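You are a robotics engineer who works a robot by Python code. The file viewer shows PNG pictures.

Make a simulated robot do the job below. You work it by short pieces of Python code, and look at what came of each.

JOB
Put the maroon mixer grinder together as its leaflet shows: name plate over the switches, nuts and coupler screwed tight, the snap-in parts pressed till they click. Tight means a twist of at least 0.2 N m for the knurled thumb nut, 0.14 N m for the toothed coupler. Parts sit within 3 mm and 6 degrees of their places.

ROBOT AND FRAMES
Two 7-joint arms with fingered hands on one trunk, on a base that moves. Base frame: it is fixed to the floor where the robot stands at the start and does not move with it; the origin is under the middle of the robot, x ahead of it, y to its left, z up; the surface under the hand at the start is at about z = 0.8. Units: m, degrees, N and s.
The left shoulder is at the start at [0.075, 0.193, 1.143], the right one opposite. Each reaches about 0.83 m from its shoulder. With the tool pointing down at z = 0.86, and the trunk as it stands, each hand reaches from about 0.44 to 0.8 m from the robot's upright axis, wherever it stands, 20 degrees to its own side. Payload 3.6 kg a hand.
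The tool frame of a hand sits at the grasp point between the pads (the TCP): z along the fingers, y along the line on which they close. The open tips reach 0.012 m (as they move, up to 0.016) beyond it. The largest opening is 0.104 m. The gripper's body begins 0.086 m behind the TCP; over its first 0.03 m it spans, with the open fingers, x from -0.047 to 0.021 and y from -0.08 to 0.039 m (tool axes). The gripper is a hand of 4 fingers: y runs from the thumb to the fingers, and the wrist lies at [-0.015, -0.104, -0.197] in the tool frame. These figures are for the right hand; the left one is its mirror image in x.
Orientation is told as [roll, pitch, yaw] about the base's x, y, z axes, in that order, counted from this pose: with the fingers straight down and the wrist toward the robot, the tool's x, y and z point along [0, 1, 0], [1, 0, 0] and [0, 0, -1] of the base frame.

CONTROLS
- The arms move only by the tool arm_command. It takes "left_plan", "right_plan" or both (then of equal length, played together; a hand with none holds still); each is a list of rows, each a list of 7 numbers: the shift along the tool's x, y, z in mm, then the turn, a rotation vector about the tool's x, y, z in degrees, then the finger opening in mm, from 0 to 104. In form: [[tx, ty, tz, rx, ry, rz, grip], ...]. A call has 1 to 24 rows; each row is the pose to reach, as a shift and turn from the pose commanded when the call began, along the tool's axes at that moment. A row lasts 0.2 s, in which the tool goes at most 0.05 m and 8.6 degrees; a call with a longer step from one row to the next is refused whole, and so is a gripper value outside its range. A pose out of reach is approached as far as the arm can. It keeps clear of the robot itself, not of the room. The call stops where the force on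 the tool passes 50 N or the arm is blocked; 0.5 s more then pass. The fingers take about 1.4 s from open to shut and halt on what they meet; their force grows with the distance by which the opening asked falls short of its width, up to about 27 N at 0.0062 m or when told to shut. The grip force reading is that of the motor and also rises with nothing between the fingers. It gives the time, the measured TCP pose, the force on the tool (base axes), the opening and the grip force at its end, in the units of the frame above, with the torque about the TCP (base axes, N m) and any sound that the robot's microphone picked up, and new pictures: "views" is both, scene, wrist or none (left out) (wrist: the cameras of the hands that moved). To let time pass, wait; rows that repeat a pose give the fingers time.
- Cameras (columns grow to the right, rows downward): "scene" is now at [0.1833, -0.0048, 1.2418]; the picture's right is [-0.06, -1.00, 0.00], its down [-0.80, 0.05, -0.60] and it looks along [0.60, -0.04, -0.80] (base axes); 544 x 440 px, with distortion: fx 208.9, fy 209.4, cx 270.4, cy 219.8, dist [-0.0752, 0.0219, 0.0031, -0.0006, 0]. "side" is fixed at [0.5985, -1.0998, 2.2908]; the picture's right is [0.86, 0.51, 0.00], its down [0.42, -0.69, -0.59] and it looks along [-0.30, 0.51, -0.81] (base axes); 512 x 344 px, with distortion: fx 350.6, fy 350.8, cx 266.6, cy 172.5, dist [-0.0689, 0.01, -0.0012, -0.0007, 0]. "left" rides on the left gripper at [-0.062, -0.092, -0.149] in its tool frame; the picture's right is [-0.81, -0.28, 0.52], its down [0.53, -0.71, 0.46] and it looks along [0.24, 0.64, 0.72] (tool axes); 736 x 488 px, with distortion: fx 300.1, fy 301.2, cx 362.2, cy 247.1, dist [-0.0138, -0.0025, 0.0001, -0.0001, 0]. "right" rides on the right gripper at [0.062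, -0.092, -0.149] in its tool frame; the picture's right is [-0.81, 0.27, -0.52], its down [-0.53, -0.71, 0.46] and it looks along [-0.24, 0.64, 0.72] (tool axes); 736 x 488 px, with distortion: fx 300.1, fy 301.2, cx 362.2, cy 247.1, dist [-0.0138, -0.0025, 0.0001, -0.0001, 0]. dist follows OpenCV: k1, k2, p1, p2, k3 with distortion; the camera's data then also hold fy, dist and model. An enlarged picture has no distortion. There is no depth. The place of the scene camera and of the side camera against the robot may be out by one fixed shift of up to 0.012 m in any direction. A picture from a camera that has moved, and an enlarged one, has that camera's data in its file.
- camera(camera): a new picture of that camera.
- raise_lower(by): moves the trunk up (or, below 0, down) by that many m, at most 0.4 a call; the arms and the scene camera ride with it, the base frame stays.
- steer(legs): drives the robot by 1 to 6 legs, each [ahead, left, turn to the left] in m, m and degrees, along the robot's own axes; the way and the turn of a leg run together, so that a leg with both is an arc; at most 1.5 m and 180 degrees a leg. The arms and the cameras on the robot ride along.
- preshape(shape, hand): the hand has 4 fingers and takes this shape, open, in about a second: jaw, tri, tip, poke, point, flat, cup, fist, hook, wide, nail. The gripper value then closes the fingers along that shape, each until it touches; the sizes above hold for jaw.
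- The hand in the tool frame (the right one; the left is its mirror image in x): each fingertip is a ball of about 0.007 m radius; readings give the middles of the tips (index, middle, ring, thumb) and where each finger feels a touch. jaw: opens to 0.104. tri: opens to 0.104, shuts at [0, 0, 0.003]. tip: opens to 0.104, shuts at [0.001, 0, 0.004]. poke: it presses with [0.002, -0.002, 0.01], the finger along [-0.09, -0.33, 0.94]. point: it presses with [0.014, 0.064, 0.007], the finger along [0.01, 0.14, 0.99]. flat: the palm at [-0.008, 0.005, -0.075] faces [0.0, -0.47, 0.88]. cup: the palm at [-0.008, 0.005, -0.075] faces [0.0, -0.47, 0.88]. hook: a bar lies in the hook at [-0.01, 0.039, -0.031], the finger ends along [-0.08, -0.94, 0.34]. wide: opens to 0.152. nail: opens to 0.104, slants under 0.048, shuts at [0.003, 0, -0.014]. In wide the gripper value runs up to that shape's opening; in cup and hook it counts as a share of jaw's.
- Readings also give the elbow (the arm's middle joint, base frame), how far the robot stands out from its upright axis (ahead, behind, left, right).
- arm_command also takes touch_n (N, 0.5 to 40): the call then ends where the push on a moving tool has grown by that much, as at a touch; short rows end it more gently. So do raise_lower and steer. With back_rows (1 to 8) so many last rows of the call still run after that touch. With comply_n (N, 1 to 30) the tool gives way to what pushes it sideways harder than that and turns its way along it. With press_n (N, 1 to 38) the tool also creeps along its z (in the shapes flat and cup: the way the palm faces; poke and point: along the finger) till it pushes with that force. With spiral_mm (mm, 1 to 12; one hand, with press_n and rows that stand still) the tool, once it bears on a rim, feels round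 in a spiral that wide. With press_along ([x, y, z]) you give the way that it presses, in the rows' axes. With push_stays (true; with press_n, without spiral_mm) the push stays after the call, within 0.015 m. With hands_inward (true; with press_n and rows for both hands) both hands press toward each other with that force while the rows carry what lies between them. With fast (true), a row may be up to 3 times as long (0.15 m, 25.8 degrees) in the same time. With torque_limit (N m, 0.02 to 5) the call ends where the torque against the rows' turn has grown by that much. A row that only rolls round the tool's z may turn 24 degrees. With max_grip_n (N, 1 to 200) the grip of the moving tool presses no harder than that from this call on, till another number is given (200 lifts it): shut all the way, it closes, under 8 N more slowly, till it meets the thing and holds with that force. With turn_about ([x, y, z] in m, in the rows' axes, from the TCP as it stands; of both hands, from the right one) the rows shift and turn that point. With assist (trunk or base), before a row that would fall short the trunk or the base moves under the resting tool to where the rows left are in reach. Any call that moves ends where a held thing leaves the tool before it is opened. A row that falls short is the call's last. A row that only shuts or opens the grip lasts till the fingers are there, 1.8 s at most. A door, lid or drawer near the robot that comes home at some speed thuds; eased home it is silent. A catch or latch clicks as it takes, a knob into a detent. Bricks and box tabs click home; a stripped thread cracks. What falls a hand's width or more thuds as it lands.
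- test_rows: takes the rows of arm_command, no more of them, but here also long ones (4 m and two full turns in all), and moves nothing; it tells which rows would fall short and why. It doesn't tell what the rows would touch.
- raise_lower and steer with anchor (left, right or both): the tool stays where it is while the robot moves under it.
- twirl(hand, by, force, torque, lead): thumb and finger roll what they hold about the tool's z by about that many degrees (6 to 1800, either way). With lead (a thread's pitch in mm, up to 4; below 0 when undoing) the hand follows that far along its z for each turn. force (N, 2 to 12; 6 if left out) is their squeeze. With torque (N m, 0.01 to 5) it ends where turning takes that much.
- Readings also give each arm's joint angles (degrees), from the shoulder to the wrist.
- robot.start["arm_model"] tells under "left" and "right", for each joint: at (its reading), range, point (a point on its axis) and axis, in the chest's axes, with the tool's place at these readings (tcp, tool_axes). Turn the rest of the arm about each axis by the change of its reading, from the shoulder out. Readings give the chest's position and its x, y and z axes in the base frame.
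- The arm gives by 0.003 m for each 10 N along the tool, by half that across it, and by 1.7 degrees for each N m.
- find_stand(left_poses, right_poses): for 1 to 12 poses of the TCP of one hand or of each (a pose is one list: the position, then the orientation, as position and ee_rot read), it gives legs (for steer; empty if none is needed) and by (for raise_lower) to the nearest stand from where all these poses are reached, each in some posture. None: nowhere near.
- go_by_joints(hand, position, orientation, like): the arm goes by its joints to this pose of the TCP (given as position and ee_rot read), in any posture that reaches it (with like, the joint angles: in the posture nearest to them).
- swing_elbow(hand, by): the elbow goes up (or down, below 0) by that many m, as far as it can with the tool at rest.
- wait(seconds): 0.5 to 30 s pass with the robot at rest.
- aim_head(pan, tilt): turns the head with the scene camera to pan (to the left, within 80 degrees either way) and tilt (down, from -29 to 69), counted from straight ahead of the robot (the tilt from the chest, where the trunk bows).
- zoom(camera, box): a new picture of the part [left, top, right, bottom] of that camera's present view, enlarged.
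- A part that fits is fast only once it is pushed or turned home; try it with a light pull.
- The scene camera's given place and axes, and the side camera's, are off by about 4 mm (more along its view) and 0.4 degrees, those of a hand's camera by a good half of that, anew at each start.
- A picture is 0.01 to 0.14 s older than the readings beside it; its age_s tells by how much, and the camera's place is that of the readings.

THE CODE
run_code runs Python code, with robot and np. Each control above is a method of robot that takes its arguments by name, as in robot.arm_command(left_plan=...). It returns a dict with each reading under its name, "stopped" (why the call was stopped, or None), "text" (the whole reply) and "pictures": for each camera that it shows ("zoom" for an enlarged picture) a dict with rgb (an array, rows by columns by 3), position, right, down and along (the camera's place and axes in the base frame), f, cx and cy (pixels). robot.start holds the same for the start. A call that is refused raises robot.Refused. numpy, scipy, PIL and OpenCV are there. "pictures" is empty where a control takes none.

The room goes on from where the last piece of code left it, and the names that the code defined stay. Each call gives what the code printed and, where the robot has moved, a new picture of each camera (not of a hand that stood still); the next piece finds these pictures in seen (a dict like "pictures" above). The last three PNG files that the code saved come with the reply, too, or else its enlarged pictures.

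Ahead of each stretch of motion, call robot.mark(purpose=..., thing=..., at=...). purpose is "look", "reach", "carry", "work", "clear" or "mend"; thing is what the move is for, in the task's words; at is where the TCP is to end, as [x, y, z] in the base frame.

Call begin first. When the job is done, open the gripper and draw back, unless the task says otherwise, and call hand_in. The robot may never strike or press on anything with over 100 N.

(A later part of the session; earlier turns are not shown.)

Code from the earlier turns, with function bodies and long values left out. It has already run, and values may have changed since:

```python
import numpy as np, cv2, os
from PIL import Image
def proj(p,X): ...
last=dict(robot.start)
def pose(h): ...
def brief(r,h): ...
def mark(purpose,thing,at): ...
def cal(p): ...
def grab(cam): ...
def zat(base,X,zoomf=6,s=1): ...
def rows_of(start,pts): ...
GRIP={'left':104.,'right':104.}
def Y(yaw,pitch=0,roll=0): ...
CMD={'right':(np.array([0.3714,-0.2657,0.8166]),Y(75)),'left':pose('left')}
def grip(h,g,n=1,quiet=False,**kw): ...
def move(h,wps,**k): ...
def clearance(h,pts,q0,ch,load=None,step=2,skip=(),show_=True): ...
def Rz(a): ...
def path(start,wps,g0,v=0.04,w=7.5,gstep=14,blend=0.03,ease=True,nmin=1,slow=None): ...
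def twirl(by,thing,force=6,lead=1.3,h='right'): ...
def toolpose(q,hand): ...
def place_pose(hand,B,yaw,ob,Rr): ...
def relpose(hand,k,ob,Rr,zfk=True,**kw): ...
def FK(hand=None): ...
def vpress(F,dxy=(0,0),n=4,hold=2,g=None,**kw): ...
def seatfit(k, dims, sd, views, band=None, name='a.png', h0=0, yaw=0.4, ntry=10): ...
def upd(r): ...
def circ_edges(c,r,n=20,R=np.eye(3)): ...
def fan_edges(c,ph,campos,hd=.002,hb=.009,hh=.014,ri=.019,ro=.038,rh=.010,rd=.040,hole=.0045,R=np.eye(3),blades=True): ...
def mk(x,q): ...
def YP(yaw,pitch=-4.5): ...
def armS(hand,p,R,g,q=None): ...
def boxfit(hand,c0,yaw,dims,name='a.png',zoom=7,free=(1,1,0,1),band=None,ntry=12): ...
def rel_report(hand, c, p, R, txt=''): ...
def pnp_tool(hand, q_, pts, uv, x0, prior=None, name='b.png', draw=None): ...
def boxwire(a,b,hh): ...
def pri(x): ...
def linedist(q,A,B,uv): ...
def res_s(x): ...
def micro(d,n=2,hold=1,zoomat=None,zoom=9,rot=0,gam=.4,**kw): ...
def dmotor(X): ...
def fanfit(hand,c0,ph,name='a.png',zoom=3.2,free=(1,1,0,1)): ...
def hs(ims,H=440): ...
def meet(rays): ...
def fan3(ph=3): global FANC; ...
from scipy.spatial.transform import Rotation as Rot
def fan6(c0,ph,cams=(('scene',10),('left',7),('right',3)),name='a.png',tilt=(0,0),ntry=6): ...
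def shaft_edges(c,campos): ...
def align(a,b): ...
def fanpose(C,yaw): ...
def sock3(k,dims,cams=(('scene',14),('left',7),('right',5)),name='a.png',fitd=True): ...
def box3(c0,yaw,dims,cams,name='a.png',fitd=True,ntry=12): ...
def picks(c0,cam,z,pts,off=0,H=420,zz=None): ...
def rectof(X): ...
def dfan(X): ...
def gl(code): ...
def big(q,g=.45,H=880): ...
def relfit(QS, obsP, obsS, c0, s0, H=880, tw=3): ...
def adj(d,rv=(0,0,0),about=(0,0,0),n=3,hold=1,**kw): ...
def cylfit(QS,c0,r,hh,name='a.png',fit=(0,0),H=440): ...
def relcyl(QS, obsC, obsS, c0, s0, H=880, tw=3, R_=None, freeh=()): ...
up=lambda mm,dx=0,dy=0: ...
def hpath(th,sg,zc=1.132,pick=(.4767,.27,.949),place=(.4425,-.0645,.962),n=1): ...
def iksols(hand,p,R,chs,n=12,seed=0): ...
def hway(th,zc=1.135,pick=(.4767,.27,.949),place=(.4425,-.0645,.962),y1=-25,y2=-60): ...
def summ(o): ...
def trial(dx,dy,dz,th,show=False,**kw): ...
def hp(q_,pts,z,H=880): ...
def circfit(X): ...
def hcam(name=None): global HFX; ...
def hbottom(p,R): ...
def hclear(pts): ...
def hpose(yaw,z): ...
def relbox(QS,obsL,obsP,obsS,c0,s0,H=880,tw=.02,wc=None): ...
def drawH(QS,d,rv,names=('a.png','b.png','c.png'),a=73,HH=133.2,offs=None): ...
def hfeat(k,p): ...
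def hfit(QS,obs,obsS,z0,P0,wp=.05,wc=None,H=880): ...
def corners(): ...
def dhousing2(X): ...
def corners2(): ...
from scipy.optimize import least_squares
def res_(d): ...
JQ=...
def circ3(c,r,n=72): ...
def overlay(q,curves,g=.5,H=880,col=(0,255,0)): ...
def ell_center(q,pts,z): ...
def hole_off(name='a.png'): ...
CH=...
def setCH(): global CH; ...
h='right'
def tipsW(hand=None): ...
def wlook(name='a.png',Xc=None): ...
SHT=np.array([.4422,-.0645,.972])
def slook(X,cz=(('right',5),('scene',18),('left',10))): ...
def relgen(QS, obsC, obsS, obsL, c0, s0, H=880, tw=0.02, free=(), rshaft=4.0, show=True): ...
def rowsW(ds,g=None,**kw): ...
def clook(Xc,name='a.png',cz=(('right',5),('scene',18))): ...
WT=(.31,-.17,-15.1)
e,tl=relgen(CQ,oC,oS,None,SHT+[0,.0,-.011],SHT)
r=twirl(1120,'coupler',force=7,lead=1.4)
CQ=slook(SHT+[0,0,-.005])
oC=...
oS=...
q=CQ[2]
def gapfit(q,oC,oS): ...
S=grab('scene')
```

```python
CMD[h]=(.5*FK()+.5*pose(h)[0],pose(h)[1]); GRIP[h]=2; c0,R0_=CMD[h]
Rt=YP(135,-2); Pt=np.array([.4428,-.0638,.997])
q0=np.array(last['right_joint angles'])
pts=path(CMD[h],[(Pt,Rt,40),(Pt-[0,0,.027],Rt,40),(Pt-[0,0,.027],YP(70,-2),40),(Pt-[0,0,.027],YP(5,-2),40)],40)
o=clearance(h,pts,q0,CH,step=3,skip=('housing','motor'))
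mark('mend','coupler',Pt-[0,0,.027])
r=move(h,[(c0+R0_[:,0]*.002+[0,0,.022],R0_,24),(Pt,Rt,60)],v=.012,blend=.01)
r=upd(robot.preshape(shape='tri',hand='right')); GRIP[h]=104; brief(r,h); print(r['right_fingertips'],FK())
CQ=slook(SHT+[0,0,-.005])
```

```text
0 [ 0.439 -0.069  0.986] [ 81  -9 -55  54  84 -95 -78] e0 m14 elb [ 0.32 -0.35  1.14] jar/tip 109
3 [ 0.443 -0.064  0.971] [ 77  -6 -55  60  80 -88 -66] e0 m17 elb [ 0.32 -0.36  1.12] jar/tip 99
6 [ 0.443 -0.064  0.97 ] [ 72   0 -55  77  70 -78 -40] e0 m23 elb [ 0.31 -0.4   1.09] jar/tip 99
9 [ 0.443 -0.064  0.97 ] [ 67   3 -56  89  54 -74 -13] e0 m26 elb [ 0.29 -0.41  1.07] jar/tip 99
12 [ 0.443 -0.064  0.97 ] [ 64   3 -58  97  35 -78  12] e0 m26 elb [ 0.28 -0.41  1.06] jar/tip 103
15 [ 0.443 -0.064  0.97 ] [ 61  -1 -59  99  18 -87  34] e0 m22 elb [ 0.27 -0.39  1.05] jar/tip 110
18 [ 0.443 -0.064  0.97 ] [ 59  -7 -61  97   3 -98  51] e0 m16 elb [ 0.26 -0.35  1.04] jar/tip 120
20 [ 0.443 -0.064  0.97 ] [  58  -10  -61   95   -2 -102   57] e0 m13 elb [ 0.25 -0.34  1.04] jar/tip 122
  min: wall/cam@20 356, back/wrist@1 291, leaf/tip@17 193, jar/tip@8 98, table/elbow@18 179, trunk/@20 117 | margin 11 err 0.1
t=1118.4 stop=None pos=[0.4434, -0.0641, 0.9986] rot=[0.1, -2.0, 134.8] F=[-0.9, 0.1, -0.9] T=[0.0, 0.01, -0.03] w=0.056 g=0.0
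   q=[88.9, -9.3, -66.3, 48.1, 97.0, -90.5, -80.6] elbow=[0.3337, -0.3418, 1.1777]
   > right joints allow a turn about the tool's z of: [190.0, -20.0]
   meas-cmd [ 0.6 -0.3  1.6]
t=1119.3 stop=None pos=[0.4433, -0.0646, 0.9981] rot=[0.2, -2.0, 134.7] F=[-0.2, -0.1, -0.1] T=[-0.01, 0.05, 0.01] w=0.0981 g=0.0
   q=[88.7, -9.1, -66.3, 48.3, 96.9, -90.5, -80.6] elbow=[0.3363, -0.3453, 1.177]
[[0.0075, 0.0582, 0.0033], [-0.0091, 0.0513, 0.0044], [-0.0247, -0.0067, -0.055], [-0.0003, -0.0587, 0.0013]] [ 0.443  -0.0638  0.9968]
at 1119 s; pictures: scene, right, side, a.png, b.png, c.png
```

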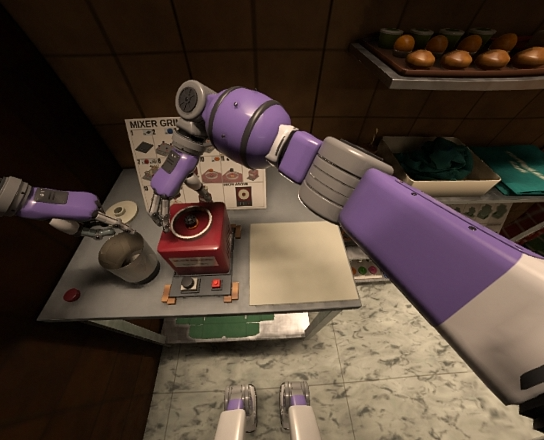

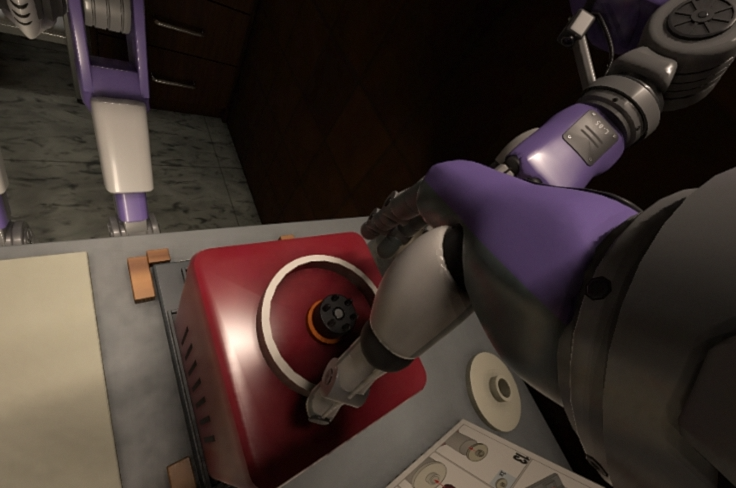

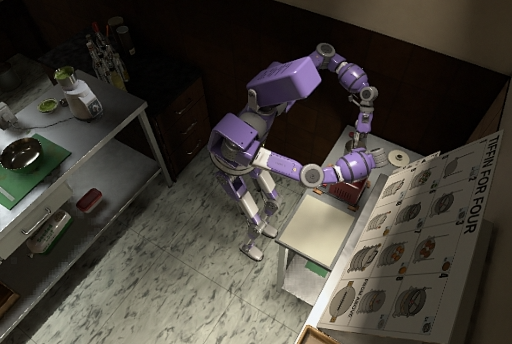

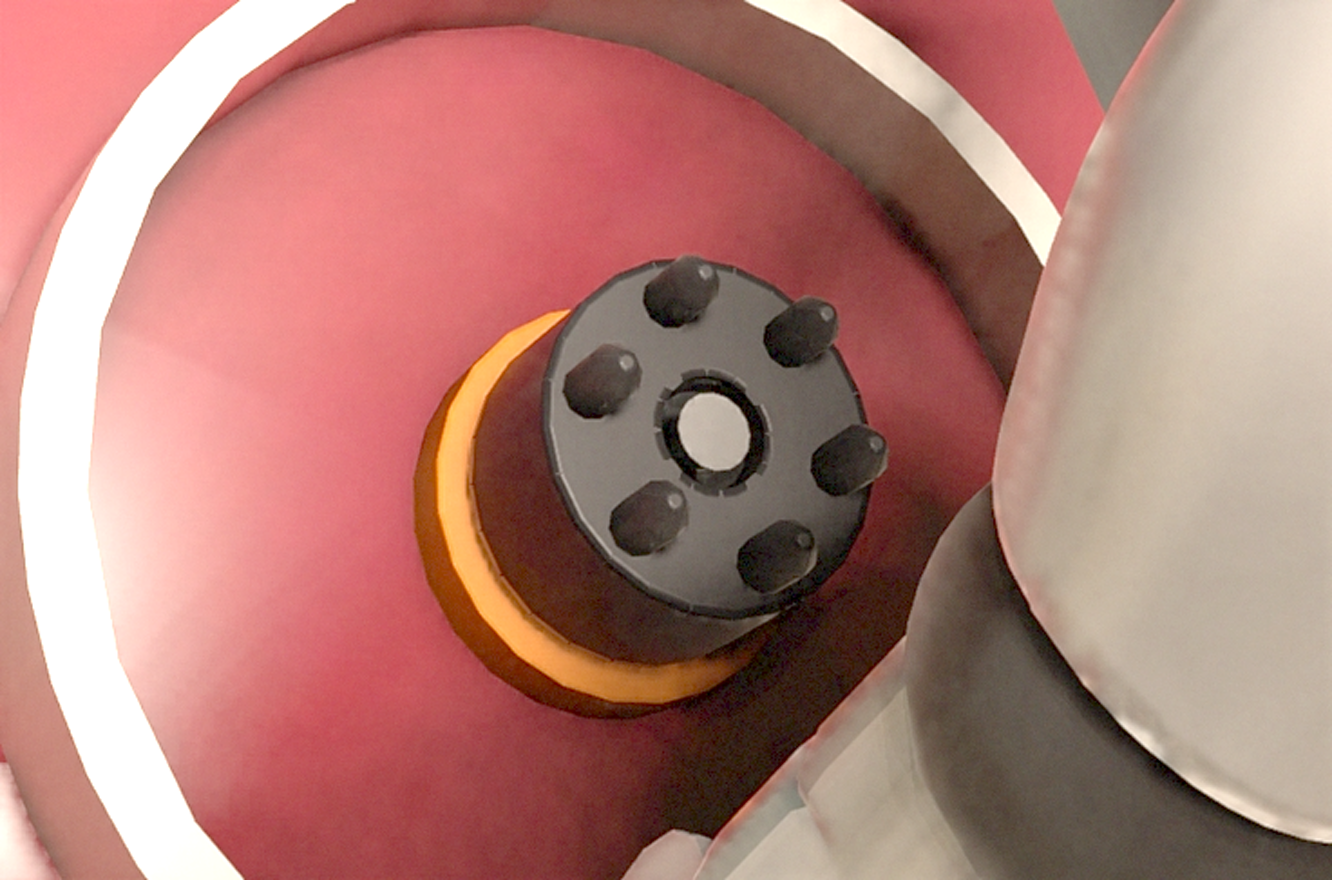

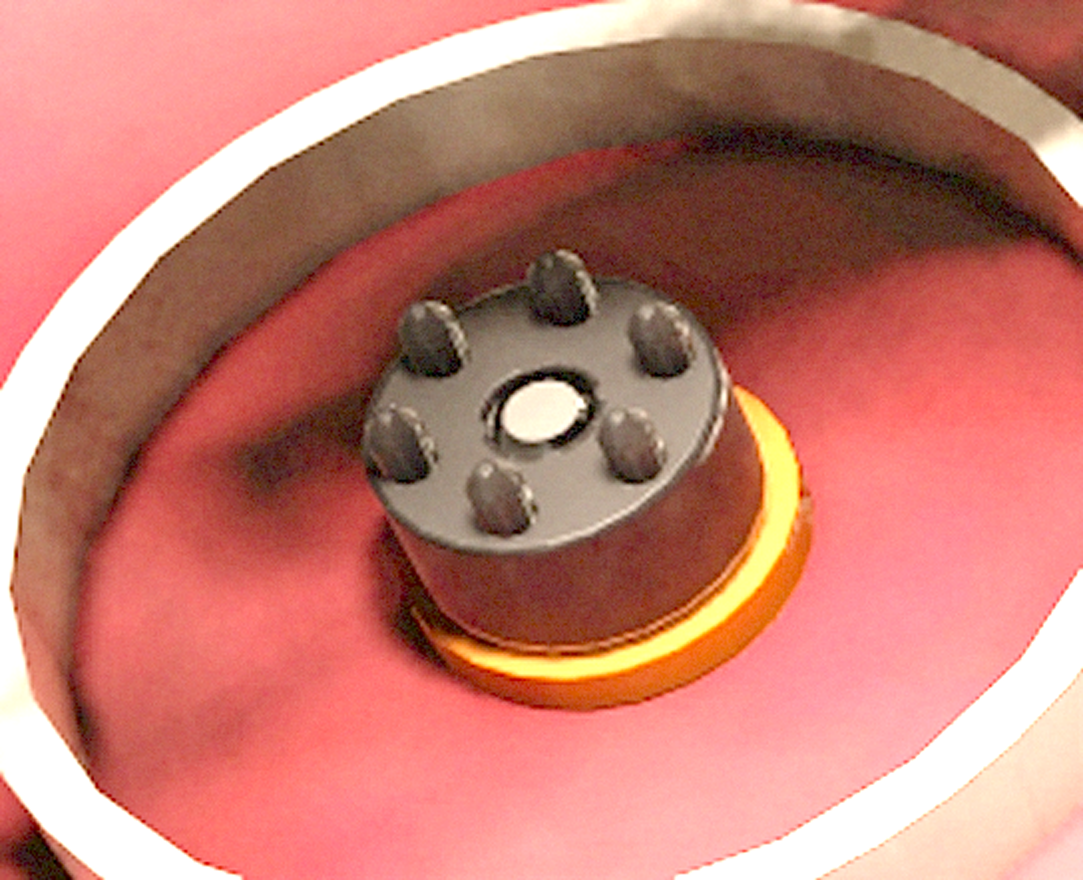

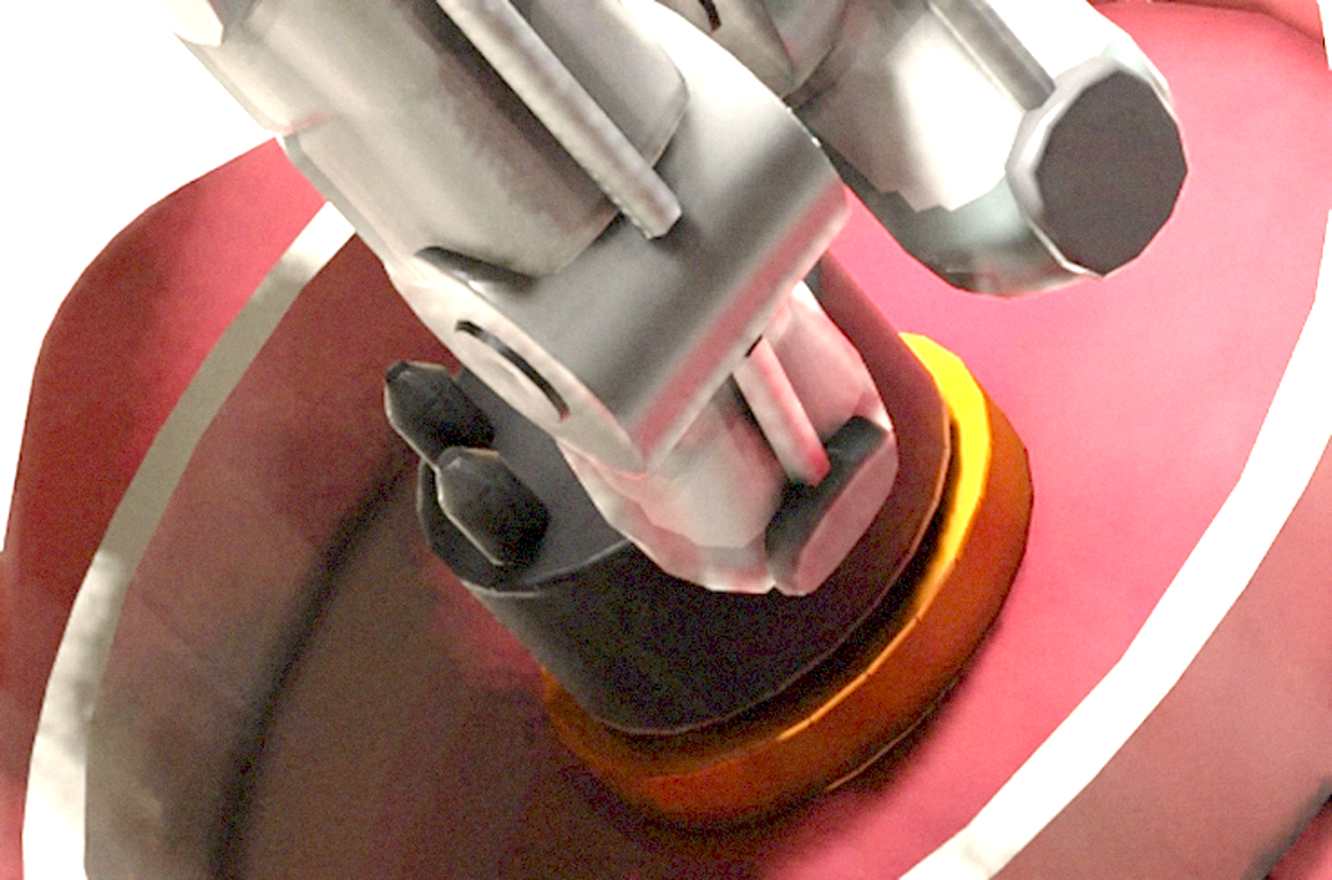

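```python
X=hp(CQ[0],[(714,431)],.972)[0]; pp,RR_=toolpose(CQ[0],h); print(X,pp,'scene',hp(CQ[1],[(543,412)],.972)[0])
rel=X-pp; print('shaft - tcp',np.round(rel*1000,1))
CMD[h]=(np.array([.4432,-.0642,.9975]),pose(h)[1]); SH2=CMD[h][0]+rel; print(SH2)
OC=np.array([0,-.0005,.0035]); Cc=np.array([SH2[0],SH2[1],.9665])
Pt=Cc-Rt@OC; mark('reach','coupler',Pt)
r=move(h,[(Pt+[0,0,.017],Rt,44),(Pt,Rt,40)],gstep=16,hold=1,slow=[1,.2]); print(r['right_fingertips'],FK())
def tlook(name='a.png'):
    Xc=SHT-[0,0,.003]; Q=[zat(grab(c),Xc,z) for c,z in (('right',5),('scene',14),('left',8))]; T=tipsW()[[0,1,3]]
    Image.fromarray(np.hstack([overlay(q,[T],.5,560) for q in Q[:2]])).save(name); Image.fromarray(big(Q[2],.5,600)).save('b.png'); return Q
CQ=tlook()
```

```text
[ 0.4435 -0.0637  0.972 ] [ 0.444  -0.0649  0.9977] scene [ 0.4417 -0.0657  0.972 ]
shaft - tcp [ -0.5   1.2 -25.7]
[ 0.4427 -0.063   0.9718]
t=1121.5 stop=None pos=[0.4418, -0.0636, 0.9694] rot=[0.2, -2.0, 135.2] F=[-0.2, -0.4, 0.5] T=[-0.02, -0.02, 0.01] w=0.0405 g=0.0
   q=[92.7, -8.7, -81.9, 45.0, 111.2, -82.6, -85.7] elbow=[0.3378, -0.3428, 1.1878]
   > right joints allow a turn about the tool's z of: [190.0, -10.0]
   meas-cmd [-0.6 -0.9 -0.6]
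[[0.0082, 0.0271, 0.0037], [-0.009, 0.0277, 0.0041], [-0.0247, -0.0067, -0.055], [0.0002, -0.0278, 0.0028]] [ 0.4425 -0.0621  0.9695]
at 1121 s; pictures: scene, right, side, a.png, b.png
```

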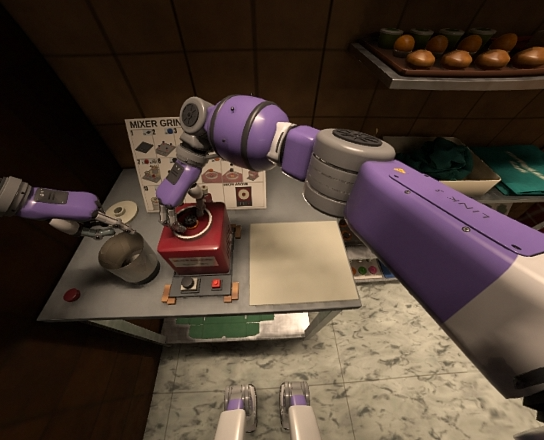

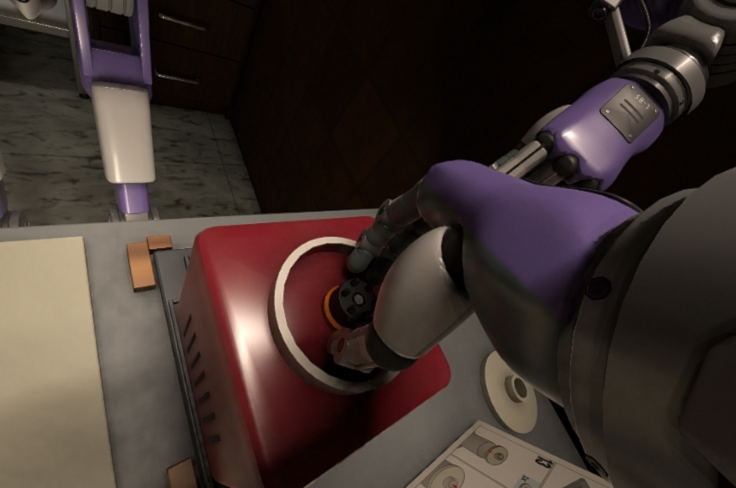

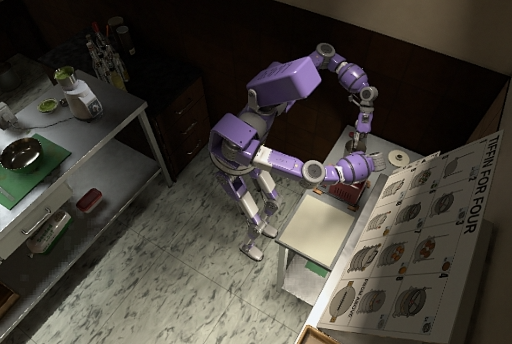

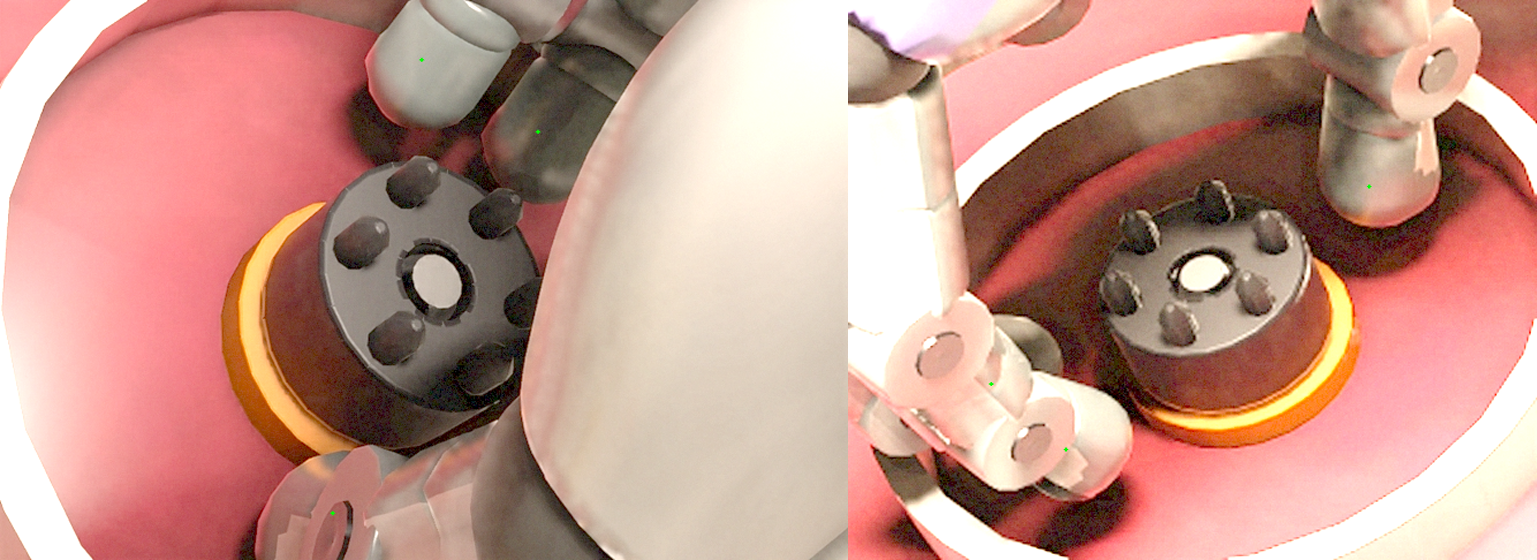

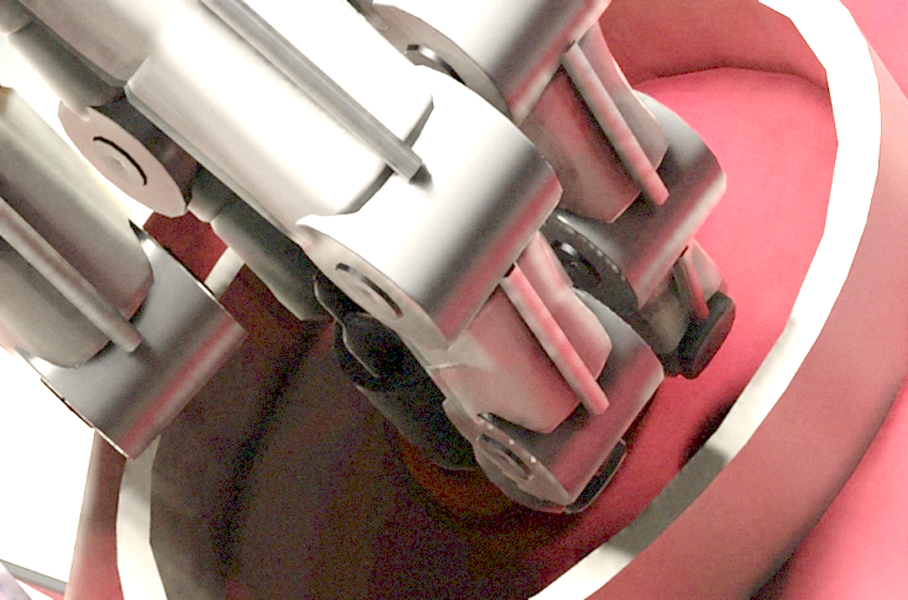

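```python
def stroke(deg,step=6,N=10,lim=.17,sink=0.,close=True):
    if close:
        r=grip(h,0,max_grip_n=N,quiet=True); p,R=pose(h)
        print('closed w',r[h+'_width'],'g',r[h+'_grip_force'],'F',np.round(R.T@r[h+'_wrist_force'],1),'T',r[h+'_ft_torque'],'tips',np.round(np.array(r[h+'_fingertips'])[[0,1,3]]*1000,1).tolist(),'touch',r.get(h+'_touch'))
        if not(.017<r[h+'_width']<.032): print('bad grip'); return r
    c,Rc=CMD[h]; p,R=pose(h); C=c+Rc@OC; n=int(round(deg/step))
    pts=[(C+Rz(-deg*(i+1)/n)@(c-C)-[0,0,sink/1000*(i+1)/n],Rz(-deg*(i+1)/n)@Rc,0) for i in range(n)]
    mark('work','coupler',pts[-1][0])
    r=upd(robot.arm_command(**{h+'_plan':rows_of((c,Rc),pts)},torque_limit=lim)); p2,R2=pose(h); txt=r['text']
    turned=Rot.from_matrix(R2@R.T).as_rotvec(degrees=True)[2]
    if r['stopped']: CMD[h]=(C+Rz(turned)@(c-C),Rz(turned)@Rc)
    else: CMD[h]=pts[-1][:2]
    F=np.array(r[h+'_wrist_force'])
    print('t',r['time_s'],'turned',round(turned,1),'stop',r['stopped'],'F tool',np.round(R2.T@F,1),'T',r[h+'_ft_torque'],'w',r[h+'_width'],'g',r[h+'_grip_force'],'tips',np.round(np.array(r[h+'_fingertips'])[[0,1,3]]*1000,1).tolist(),'touch',r.get(h+'_touch'),'fk',np.round(FK(),4),'q',r[h+'_joint angles'],'|',txt[txt.find('head pan')+28:])
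    return r
mark('work','coupler',Pt)
r=stroke(120,6,10,.17,.4)
CQ=tlook()
```

```text
closed w 0.0204 g 10.7 F [ 0.8  0.7 -0.2] T [-0.01, -0.02, -0.03] tips [[9.3, 15.4, 4.6], [-9.0, 15.9, 4.1], [0.5, -18.6, 3.1]] touch [[0.0058, 0.0116, 0.005], [-0.007, 0.0111, 0.0042], None, [-0.0007, -0.014, 0.0032]]
t 1125.6 turned -36.1 stop stopped in row 7 (right hand): the torque grew by the amount asked; the commanded pose is now the measured one F tool [-1.5  1.2 -0. ] T [0.02, 0.04, 0.18] w 0.0185 g 10.2 tips [[9.3, 15.4, 4.6], [-9.7, 14.4, 3.4], [-3.6, -19.3, 2.4]] touch [[0.0068, 0.011, 0.0046], [-0.0064, 0.0093, 0.0027], None, [-0.0013, -0.0138, 0.0016]] fk [ 0.4438 -0.0608  0.9698] q [93.9, 7.1, -88.9, 76.2, 99.6, -53.0, -38.1] | 
stopped in row 7 (right hand): the torque grew by the amount asked; the commanded pose is now the measured one
at 1126 s; pictures: scene, right, side, a.png, b.png
```

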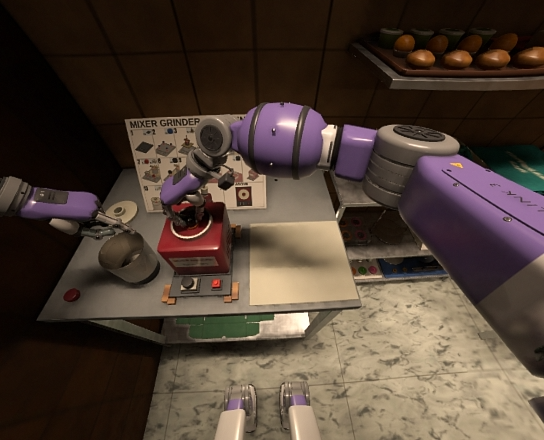

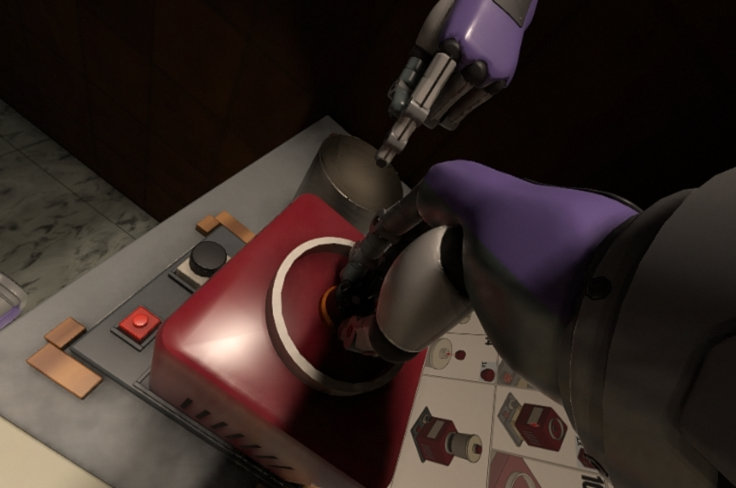

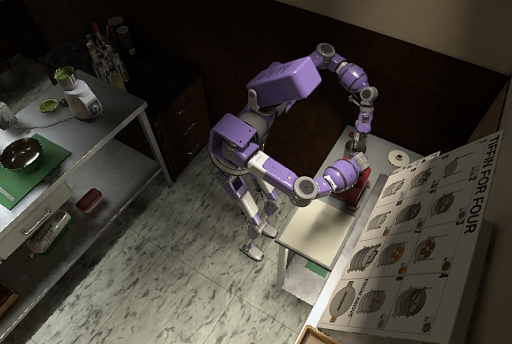

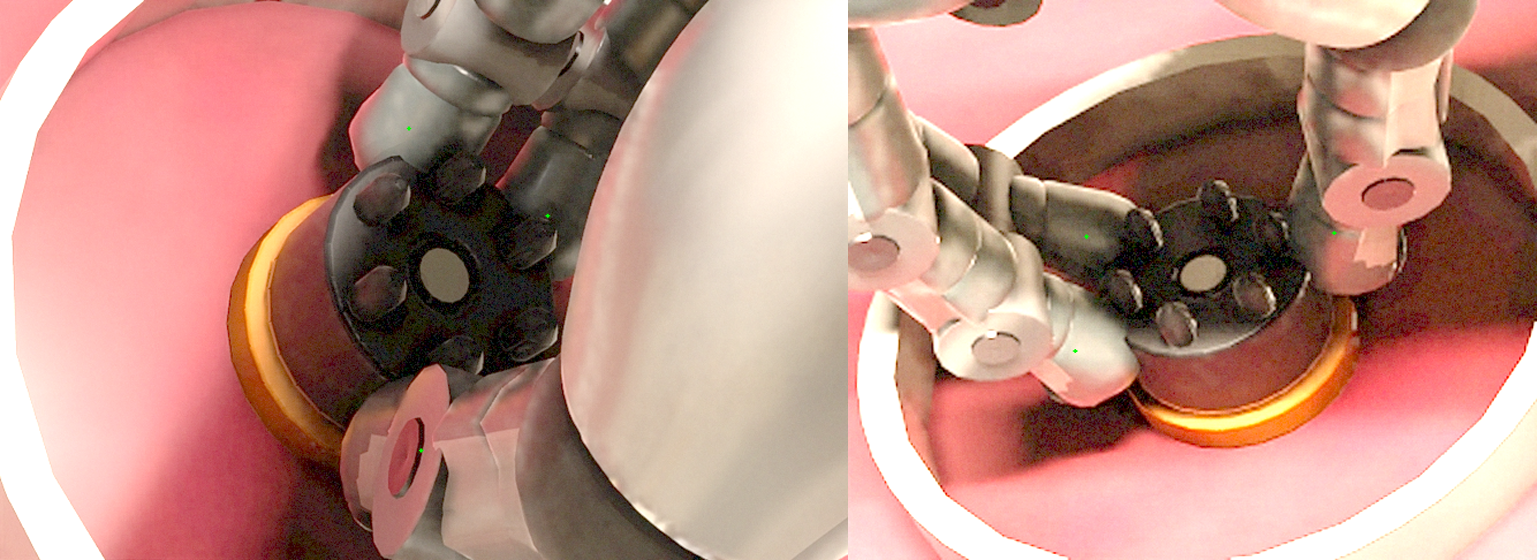

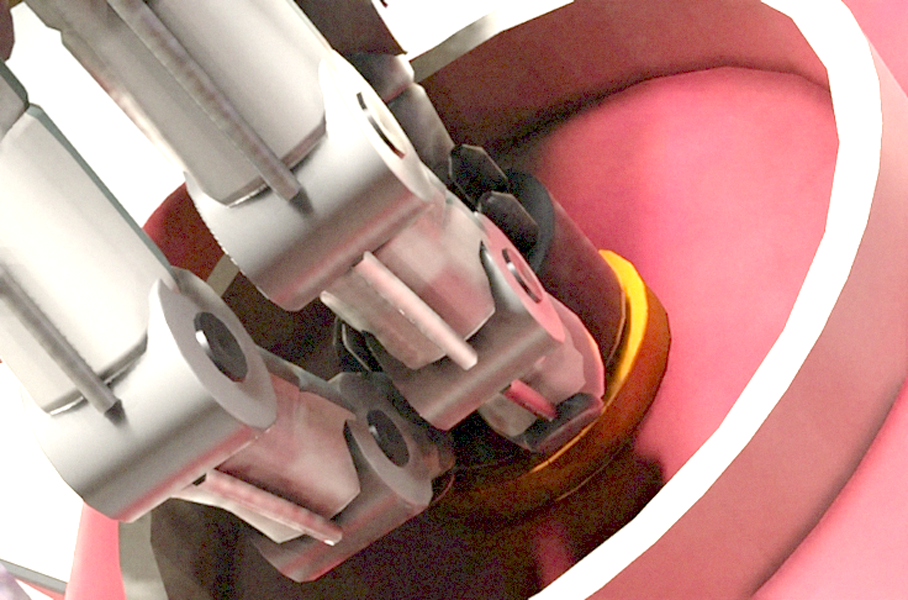

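```python
c0,R0_=CMD[h]; PR=np.array([.395,-.255,1.04]); RRw=YP(65,0)
wps=[(c0+[0,0,.04],R0_,44),(np.array([.42,-.16,1.035]),YP(82,0),44),(PR,RRw,44)]
o=clearance(h,path(CMD[h],wps,40,blend=.03),np.array(last['right_joint angles']),CH,step=100)
mark('clear','coupler',PR)
r=grip(h,40,quiet=True)
r=move(h,wps,blend=.03,slow=[.5,1,1])
X=np.array([.443,-.066,.96])
RQ=[zat(grab('scene'),X,10),zat(grab('right'),X,6),zat(grab('side'),X,22),zat(grab('left'),X,6)]
Image.fromarray(big(RQ[0],.6)).save('a.png'); Image.fromarray(big(RQ[1],.6)).save('b.png'); Image.fromarray(big(RQ[3],.6)).save('c.png')
```

```text
0 [ 0.442 -0.063  0.99 ] [ 96   8 -88  78 100 -55 -36] e0 m31 elb [ 0.35 -0.43  1.2 ] housing/tip 13
7 [ 0.395 -0.255  1.04 ] [106  48 -94 125  77 -51  16] e0 m19 elb [ 0.27 -0.63  1.26] housing/tip 112
  min: wall/pip@0 378, back/wrist@0 348, leaf/tip@0 224, housing/tip@0 13, jar/tip@0 106, table/pip@0 211, motor/tip@0 19, trunk/@7 144 | margin 19 err 0.0
t=1129.3 stop=None pos=[0.3931, -0.2553, 1.0401] rot=[-0.3, -0.5, 64.6] F=[-0.3, -0.7, 0.4] T=[-0.01, -0.02, 0.04] w=0.0424 g=0.1
   q=[104.2, 48.2, -91.6, 126.3, 74.9, -51.8, 17.4] elbow=[0.2718, -0.6342, 1.2476]
   > right joints allow a turn about the tool's z of: [140.0, -190.0]
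   meas-cmd [-1.9 -0.3  0.1]
at 1129 s; pictures: scene, right, side, a.png, b.png, c.png
```

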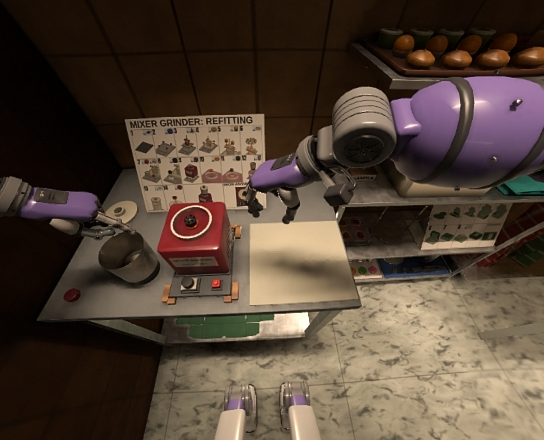

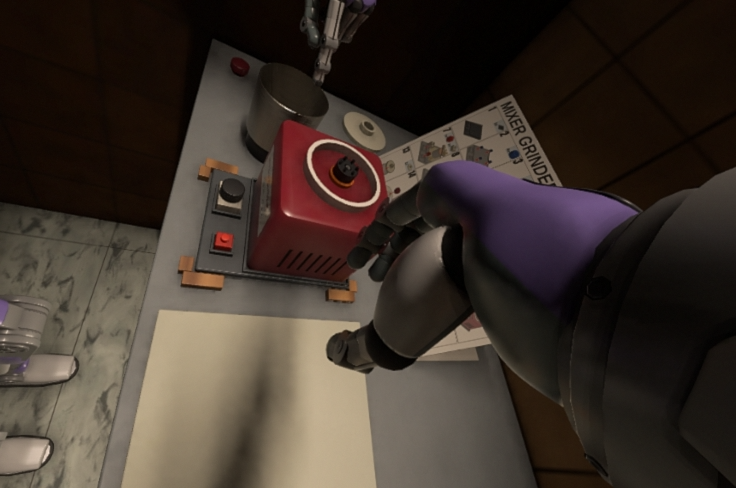

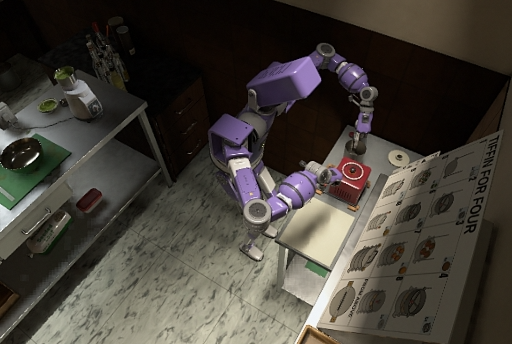

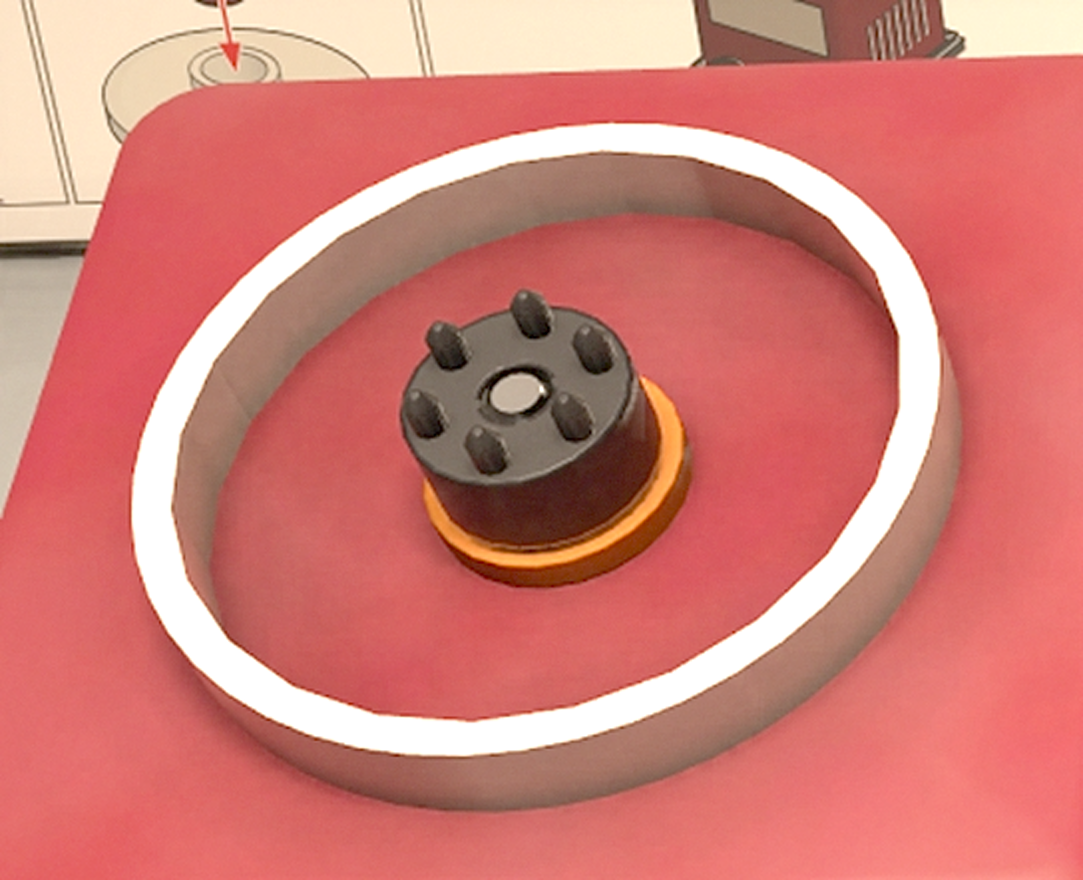

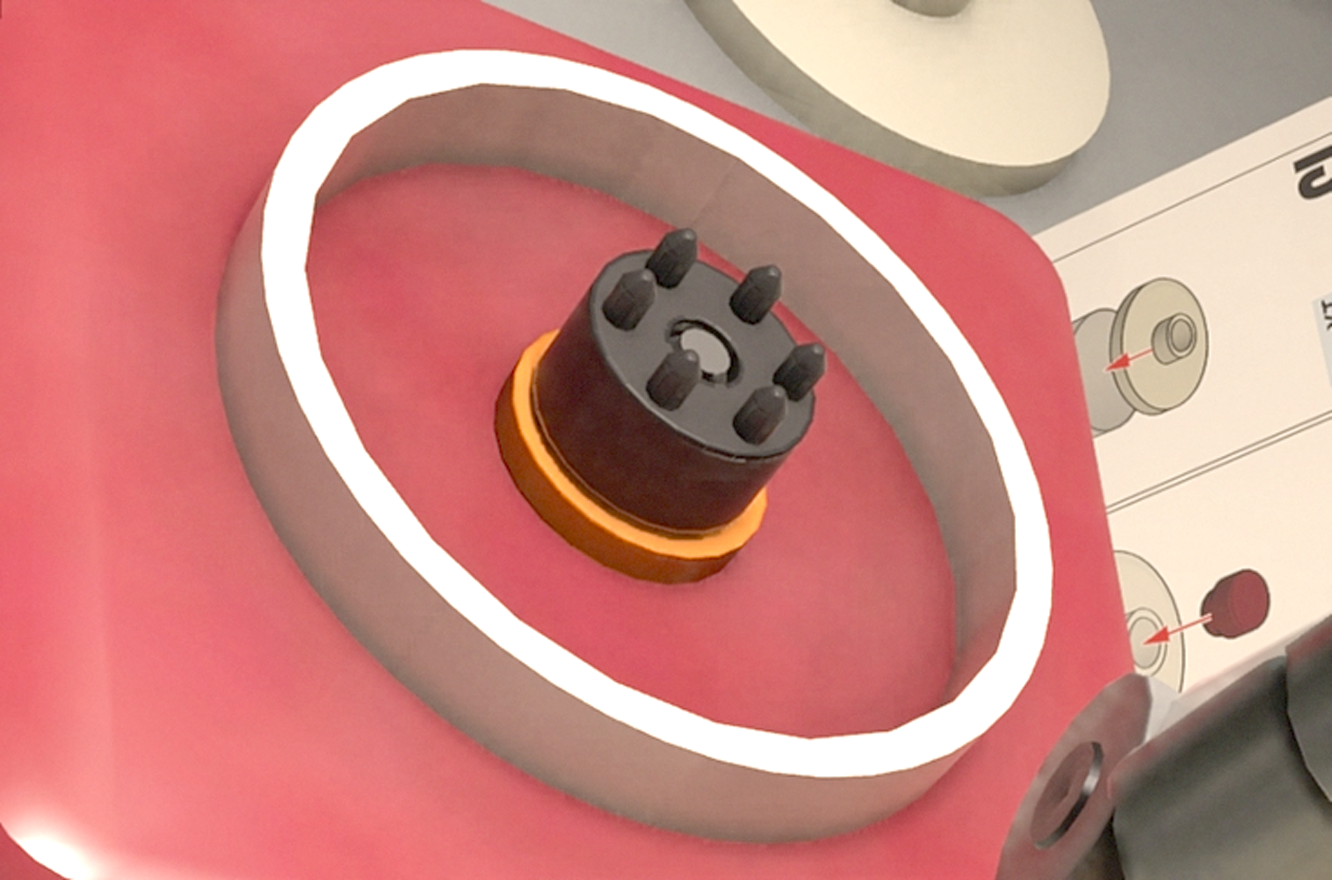

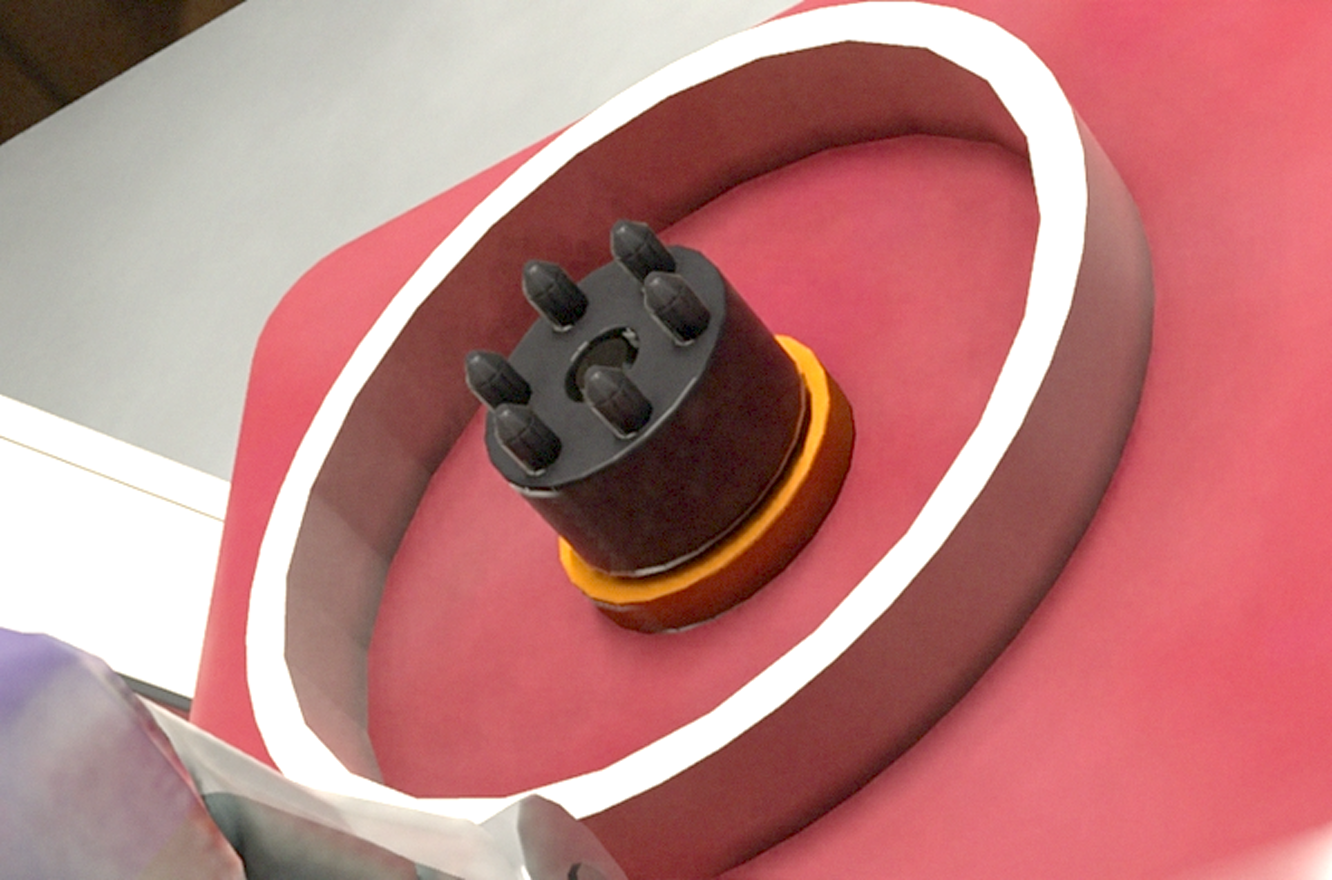

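```python
oR=[[(0,'ro',[(132,500),(160,400),(225,300),(330,210),(470,143),(610,123),(720,135),(830,190),(910,275),(940,370),(925,470),(850,585),(720,690),(580,742),(450,757),(300,730),(190,655),(145,580)]),
     (0,'ri',[(173,505),(180,435),(215,362),(325,252),(490,168),(600,152),(690,157),(830,222),(898,330),(897,405),(835,550),(700,655),(555,710),(470,721),(300,690),(228,638),(186,575)]),('hh','ro',[(250,745),(400,803),(560,803),(720,755),(850,655),(945,515)])],
    [(0,'ro',[(262,240),(280,160),(340,90),(420,55),(500,50),(620,78),(760,148),(880,240),(980,365),(1040,500),(1052,590),(1030,680),(960,750),(870,776),(760,770),(620,720),(480,630),(360,505),(285,370)]),
     (0,'ri',[(306,270),(316,200),(352,135),(410,100),(482,85),(565,92),(740,160),(900,295),(990,435),(1016,510),(1015,585),(995,655),(950,702),(885,730),(810,738),(720,722),(545,637),(400,495),(320,350)]),('hh','ro',[(217,330),(245,470),(340,620),(490,750),(650,825),(800,843)])],
    [(0,'ro',[(247,630),(275,500),(350,355),(480,205),(620,95),(760,25),(990,22),(1060,90),(1086,190),(1062,330),(985,480),(870,625),(730,742),(610,808),(265,745)]),
     (0,'ri',[(285,655),(288,570),(312,485),(490,228),(665,103),(770,55),(850,41),(925,48),(987,80),(1027,137),(1040,212),(1026,298),(985,398),(895,545),(810,637),(705,715),(600,770),(415,797),(300,720)]),('hh','ro',[(1153,290),(1125,445),(1050,600),(920,745),(780,845)])]]
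def ell(c,a,b): return [(c[0]+a,c[1]),(c[0]-a,c[1])]
Q3=[RQ[0],RQ[1],RQ[3]]
oSh=[[((0,0,0),3,[(490,396),(540,390),(517,373),(513,414)])],[((0,0,0),3,[(680,340),(731,362),(695,328),(716,376)])],[((-.1,0,-.25),14,[(722,290),(705,365),(650,435),(590,477),(530,488),(486,440),(690,247)])]]
e,tl=relgen(Q3,oR,oSh,None,SHT+[.001,-.001,-.007],SHT,free=dict(ro=49,ri=45,hh=-13))
JC=np.array([.3947,.1096,.8045])
oJ=[[('hr','rr',[(178,420),(205,325),(300,220),(420,150),(540,126),(640,148),(705,215),(715,290),(680,385),(600,475),(490,540),(360,571),(260,555),(195,495)]),('hb','rb',[(560,715),(640,702),(720,662),(790,600),(835,520),(847,470)]),(0,'rf',[(620,740),(700,730),(780,690),(840,625),(868,560),(868,510)])],
    [('hr','rr',[(289,400),(310,300),(400,180),(540,103),(740,66),(900,92),(1020,180),(1070,300),(1050,395),(980,490),(850,575),(620,630),(440,597),(330,510)]),('hb','rb',[(570,757),(680,803),(780,812),(880,793),(960,747),(1020,665)])],
    [('hr','rr',[(379,230),(420,120),(520,48),(680,20),(850,68),(980,170),(1034,290),(1000,415),(880,495),(740,519),(580,487),(450,395)])]]
e,tl=relgen(JQ,oJ,[[],[],[]],None,JC,JC,tw=1,free=dict(hr=122.5,rr=53.7,hb=28,rb=48,rf=44))
```

```text
part - seat (mm) [ 0.82 -0.89 -6.97] tilt [-0.2 -0.1] cam off [ 0.9  0.2 -0.4 -0.7 -0.2 -0.1] {'ro': 49.16, 'ri': 44.33, 'hh': -12.81} rms 0.29
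part - seat (mm) [1.49 2.43 0.88] tilt [ 0.1 -0. ] cam off [ 3.5  2.6  1.5 -0.  -2.2  1.8] {'hr': 122.78, 'rr': 53.69, 'hb': 35.0, 'rb': 50.1, 'rf': 43.66} rms 0.36
at 1129 s; pictures: none, as the robot has not moved
```

```python
h='left'; RING=np.array([.443,-.0654,.965])
CMD[h]=(.5*FK()+.5*pose(h)[0],pose(h)[1]); print(CMD[h][0])
Rj=Y(-72); JT=np.array([.3947,.1106,.927]); OJ=np.array([.0025,0,0])
Pj=JT-Rj@OJ; Pj[2]=.945
mark('reach','jar',[Pj[0],Pj[1],.918])
r=upd(robot.preshape(shape='wide',hand='left')); GRIP[h]=152; print(r['left_fingertips'],r['left_width'])
q0=np.array(last['left_joint angles'])
wps=[(Pj,Rj,124),(Pj-[0,0,.027],Rj,124),(Pj+[0,0,.16],Rj,124),(np.array([.441,-.0654,1.11]),Rj,124),(np.array([.441,-.0654,1.066]),Rj,124)]
o=clearance(h,path(CMD[h],wps,152),q0,CH,step=4,skip=('jar',))
```

```text
[0.3898 0.1172 0.9882]
[[-0.0074, 0.0817, -0.014], [0.0114, 0.0742, -0.0089], [0.0287, 0.0738, -0.0112], [-0.0021, -0.0811, -0.0122]] 0.1266
0 [0.39  0.115 0.977] [ 104   86 -102  104  119  -54  -65] e0 m40 elb [0.09 0.28 1.25] housing/tip 27
4 [0.392 0.11  0.984] [ 105   85 -102  103  122  -57  -68] e0 m41 elb [0.1  0.27 1.25] wall/elbow 34
8 [0.401 0.079 1.106] [117  83 -93 107 121 -72 -51] e0 m37 elb [0.11 0.27 1.27] wall/elbow 35
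12 [ 0.439 -0.059  1.103] [117  64 -94 111 112 -59 -30] e0 m33 elb [0.2  0.23 1.29] wall/elbow 73
14 [ 0.441 -0.065  1.066] [113  63 -96 111 109 -54 -30] e0 m33 elb [0.21 0.23 1.27] wall/elbow 75
  min: wall/elbow@6 32, back/mcp@13 374, leaf/tip@2 215, housing/tip@1 24, table/pip@2 148, motor/tip@0 97, trunk/@12 216 | margin 33 err 0.0
at 1130 s; pictures: scene, left, side
```

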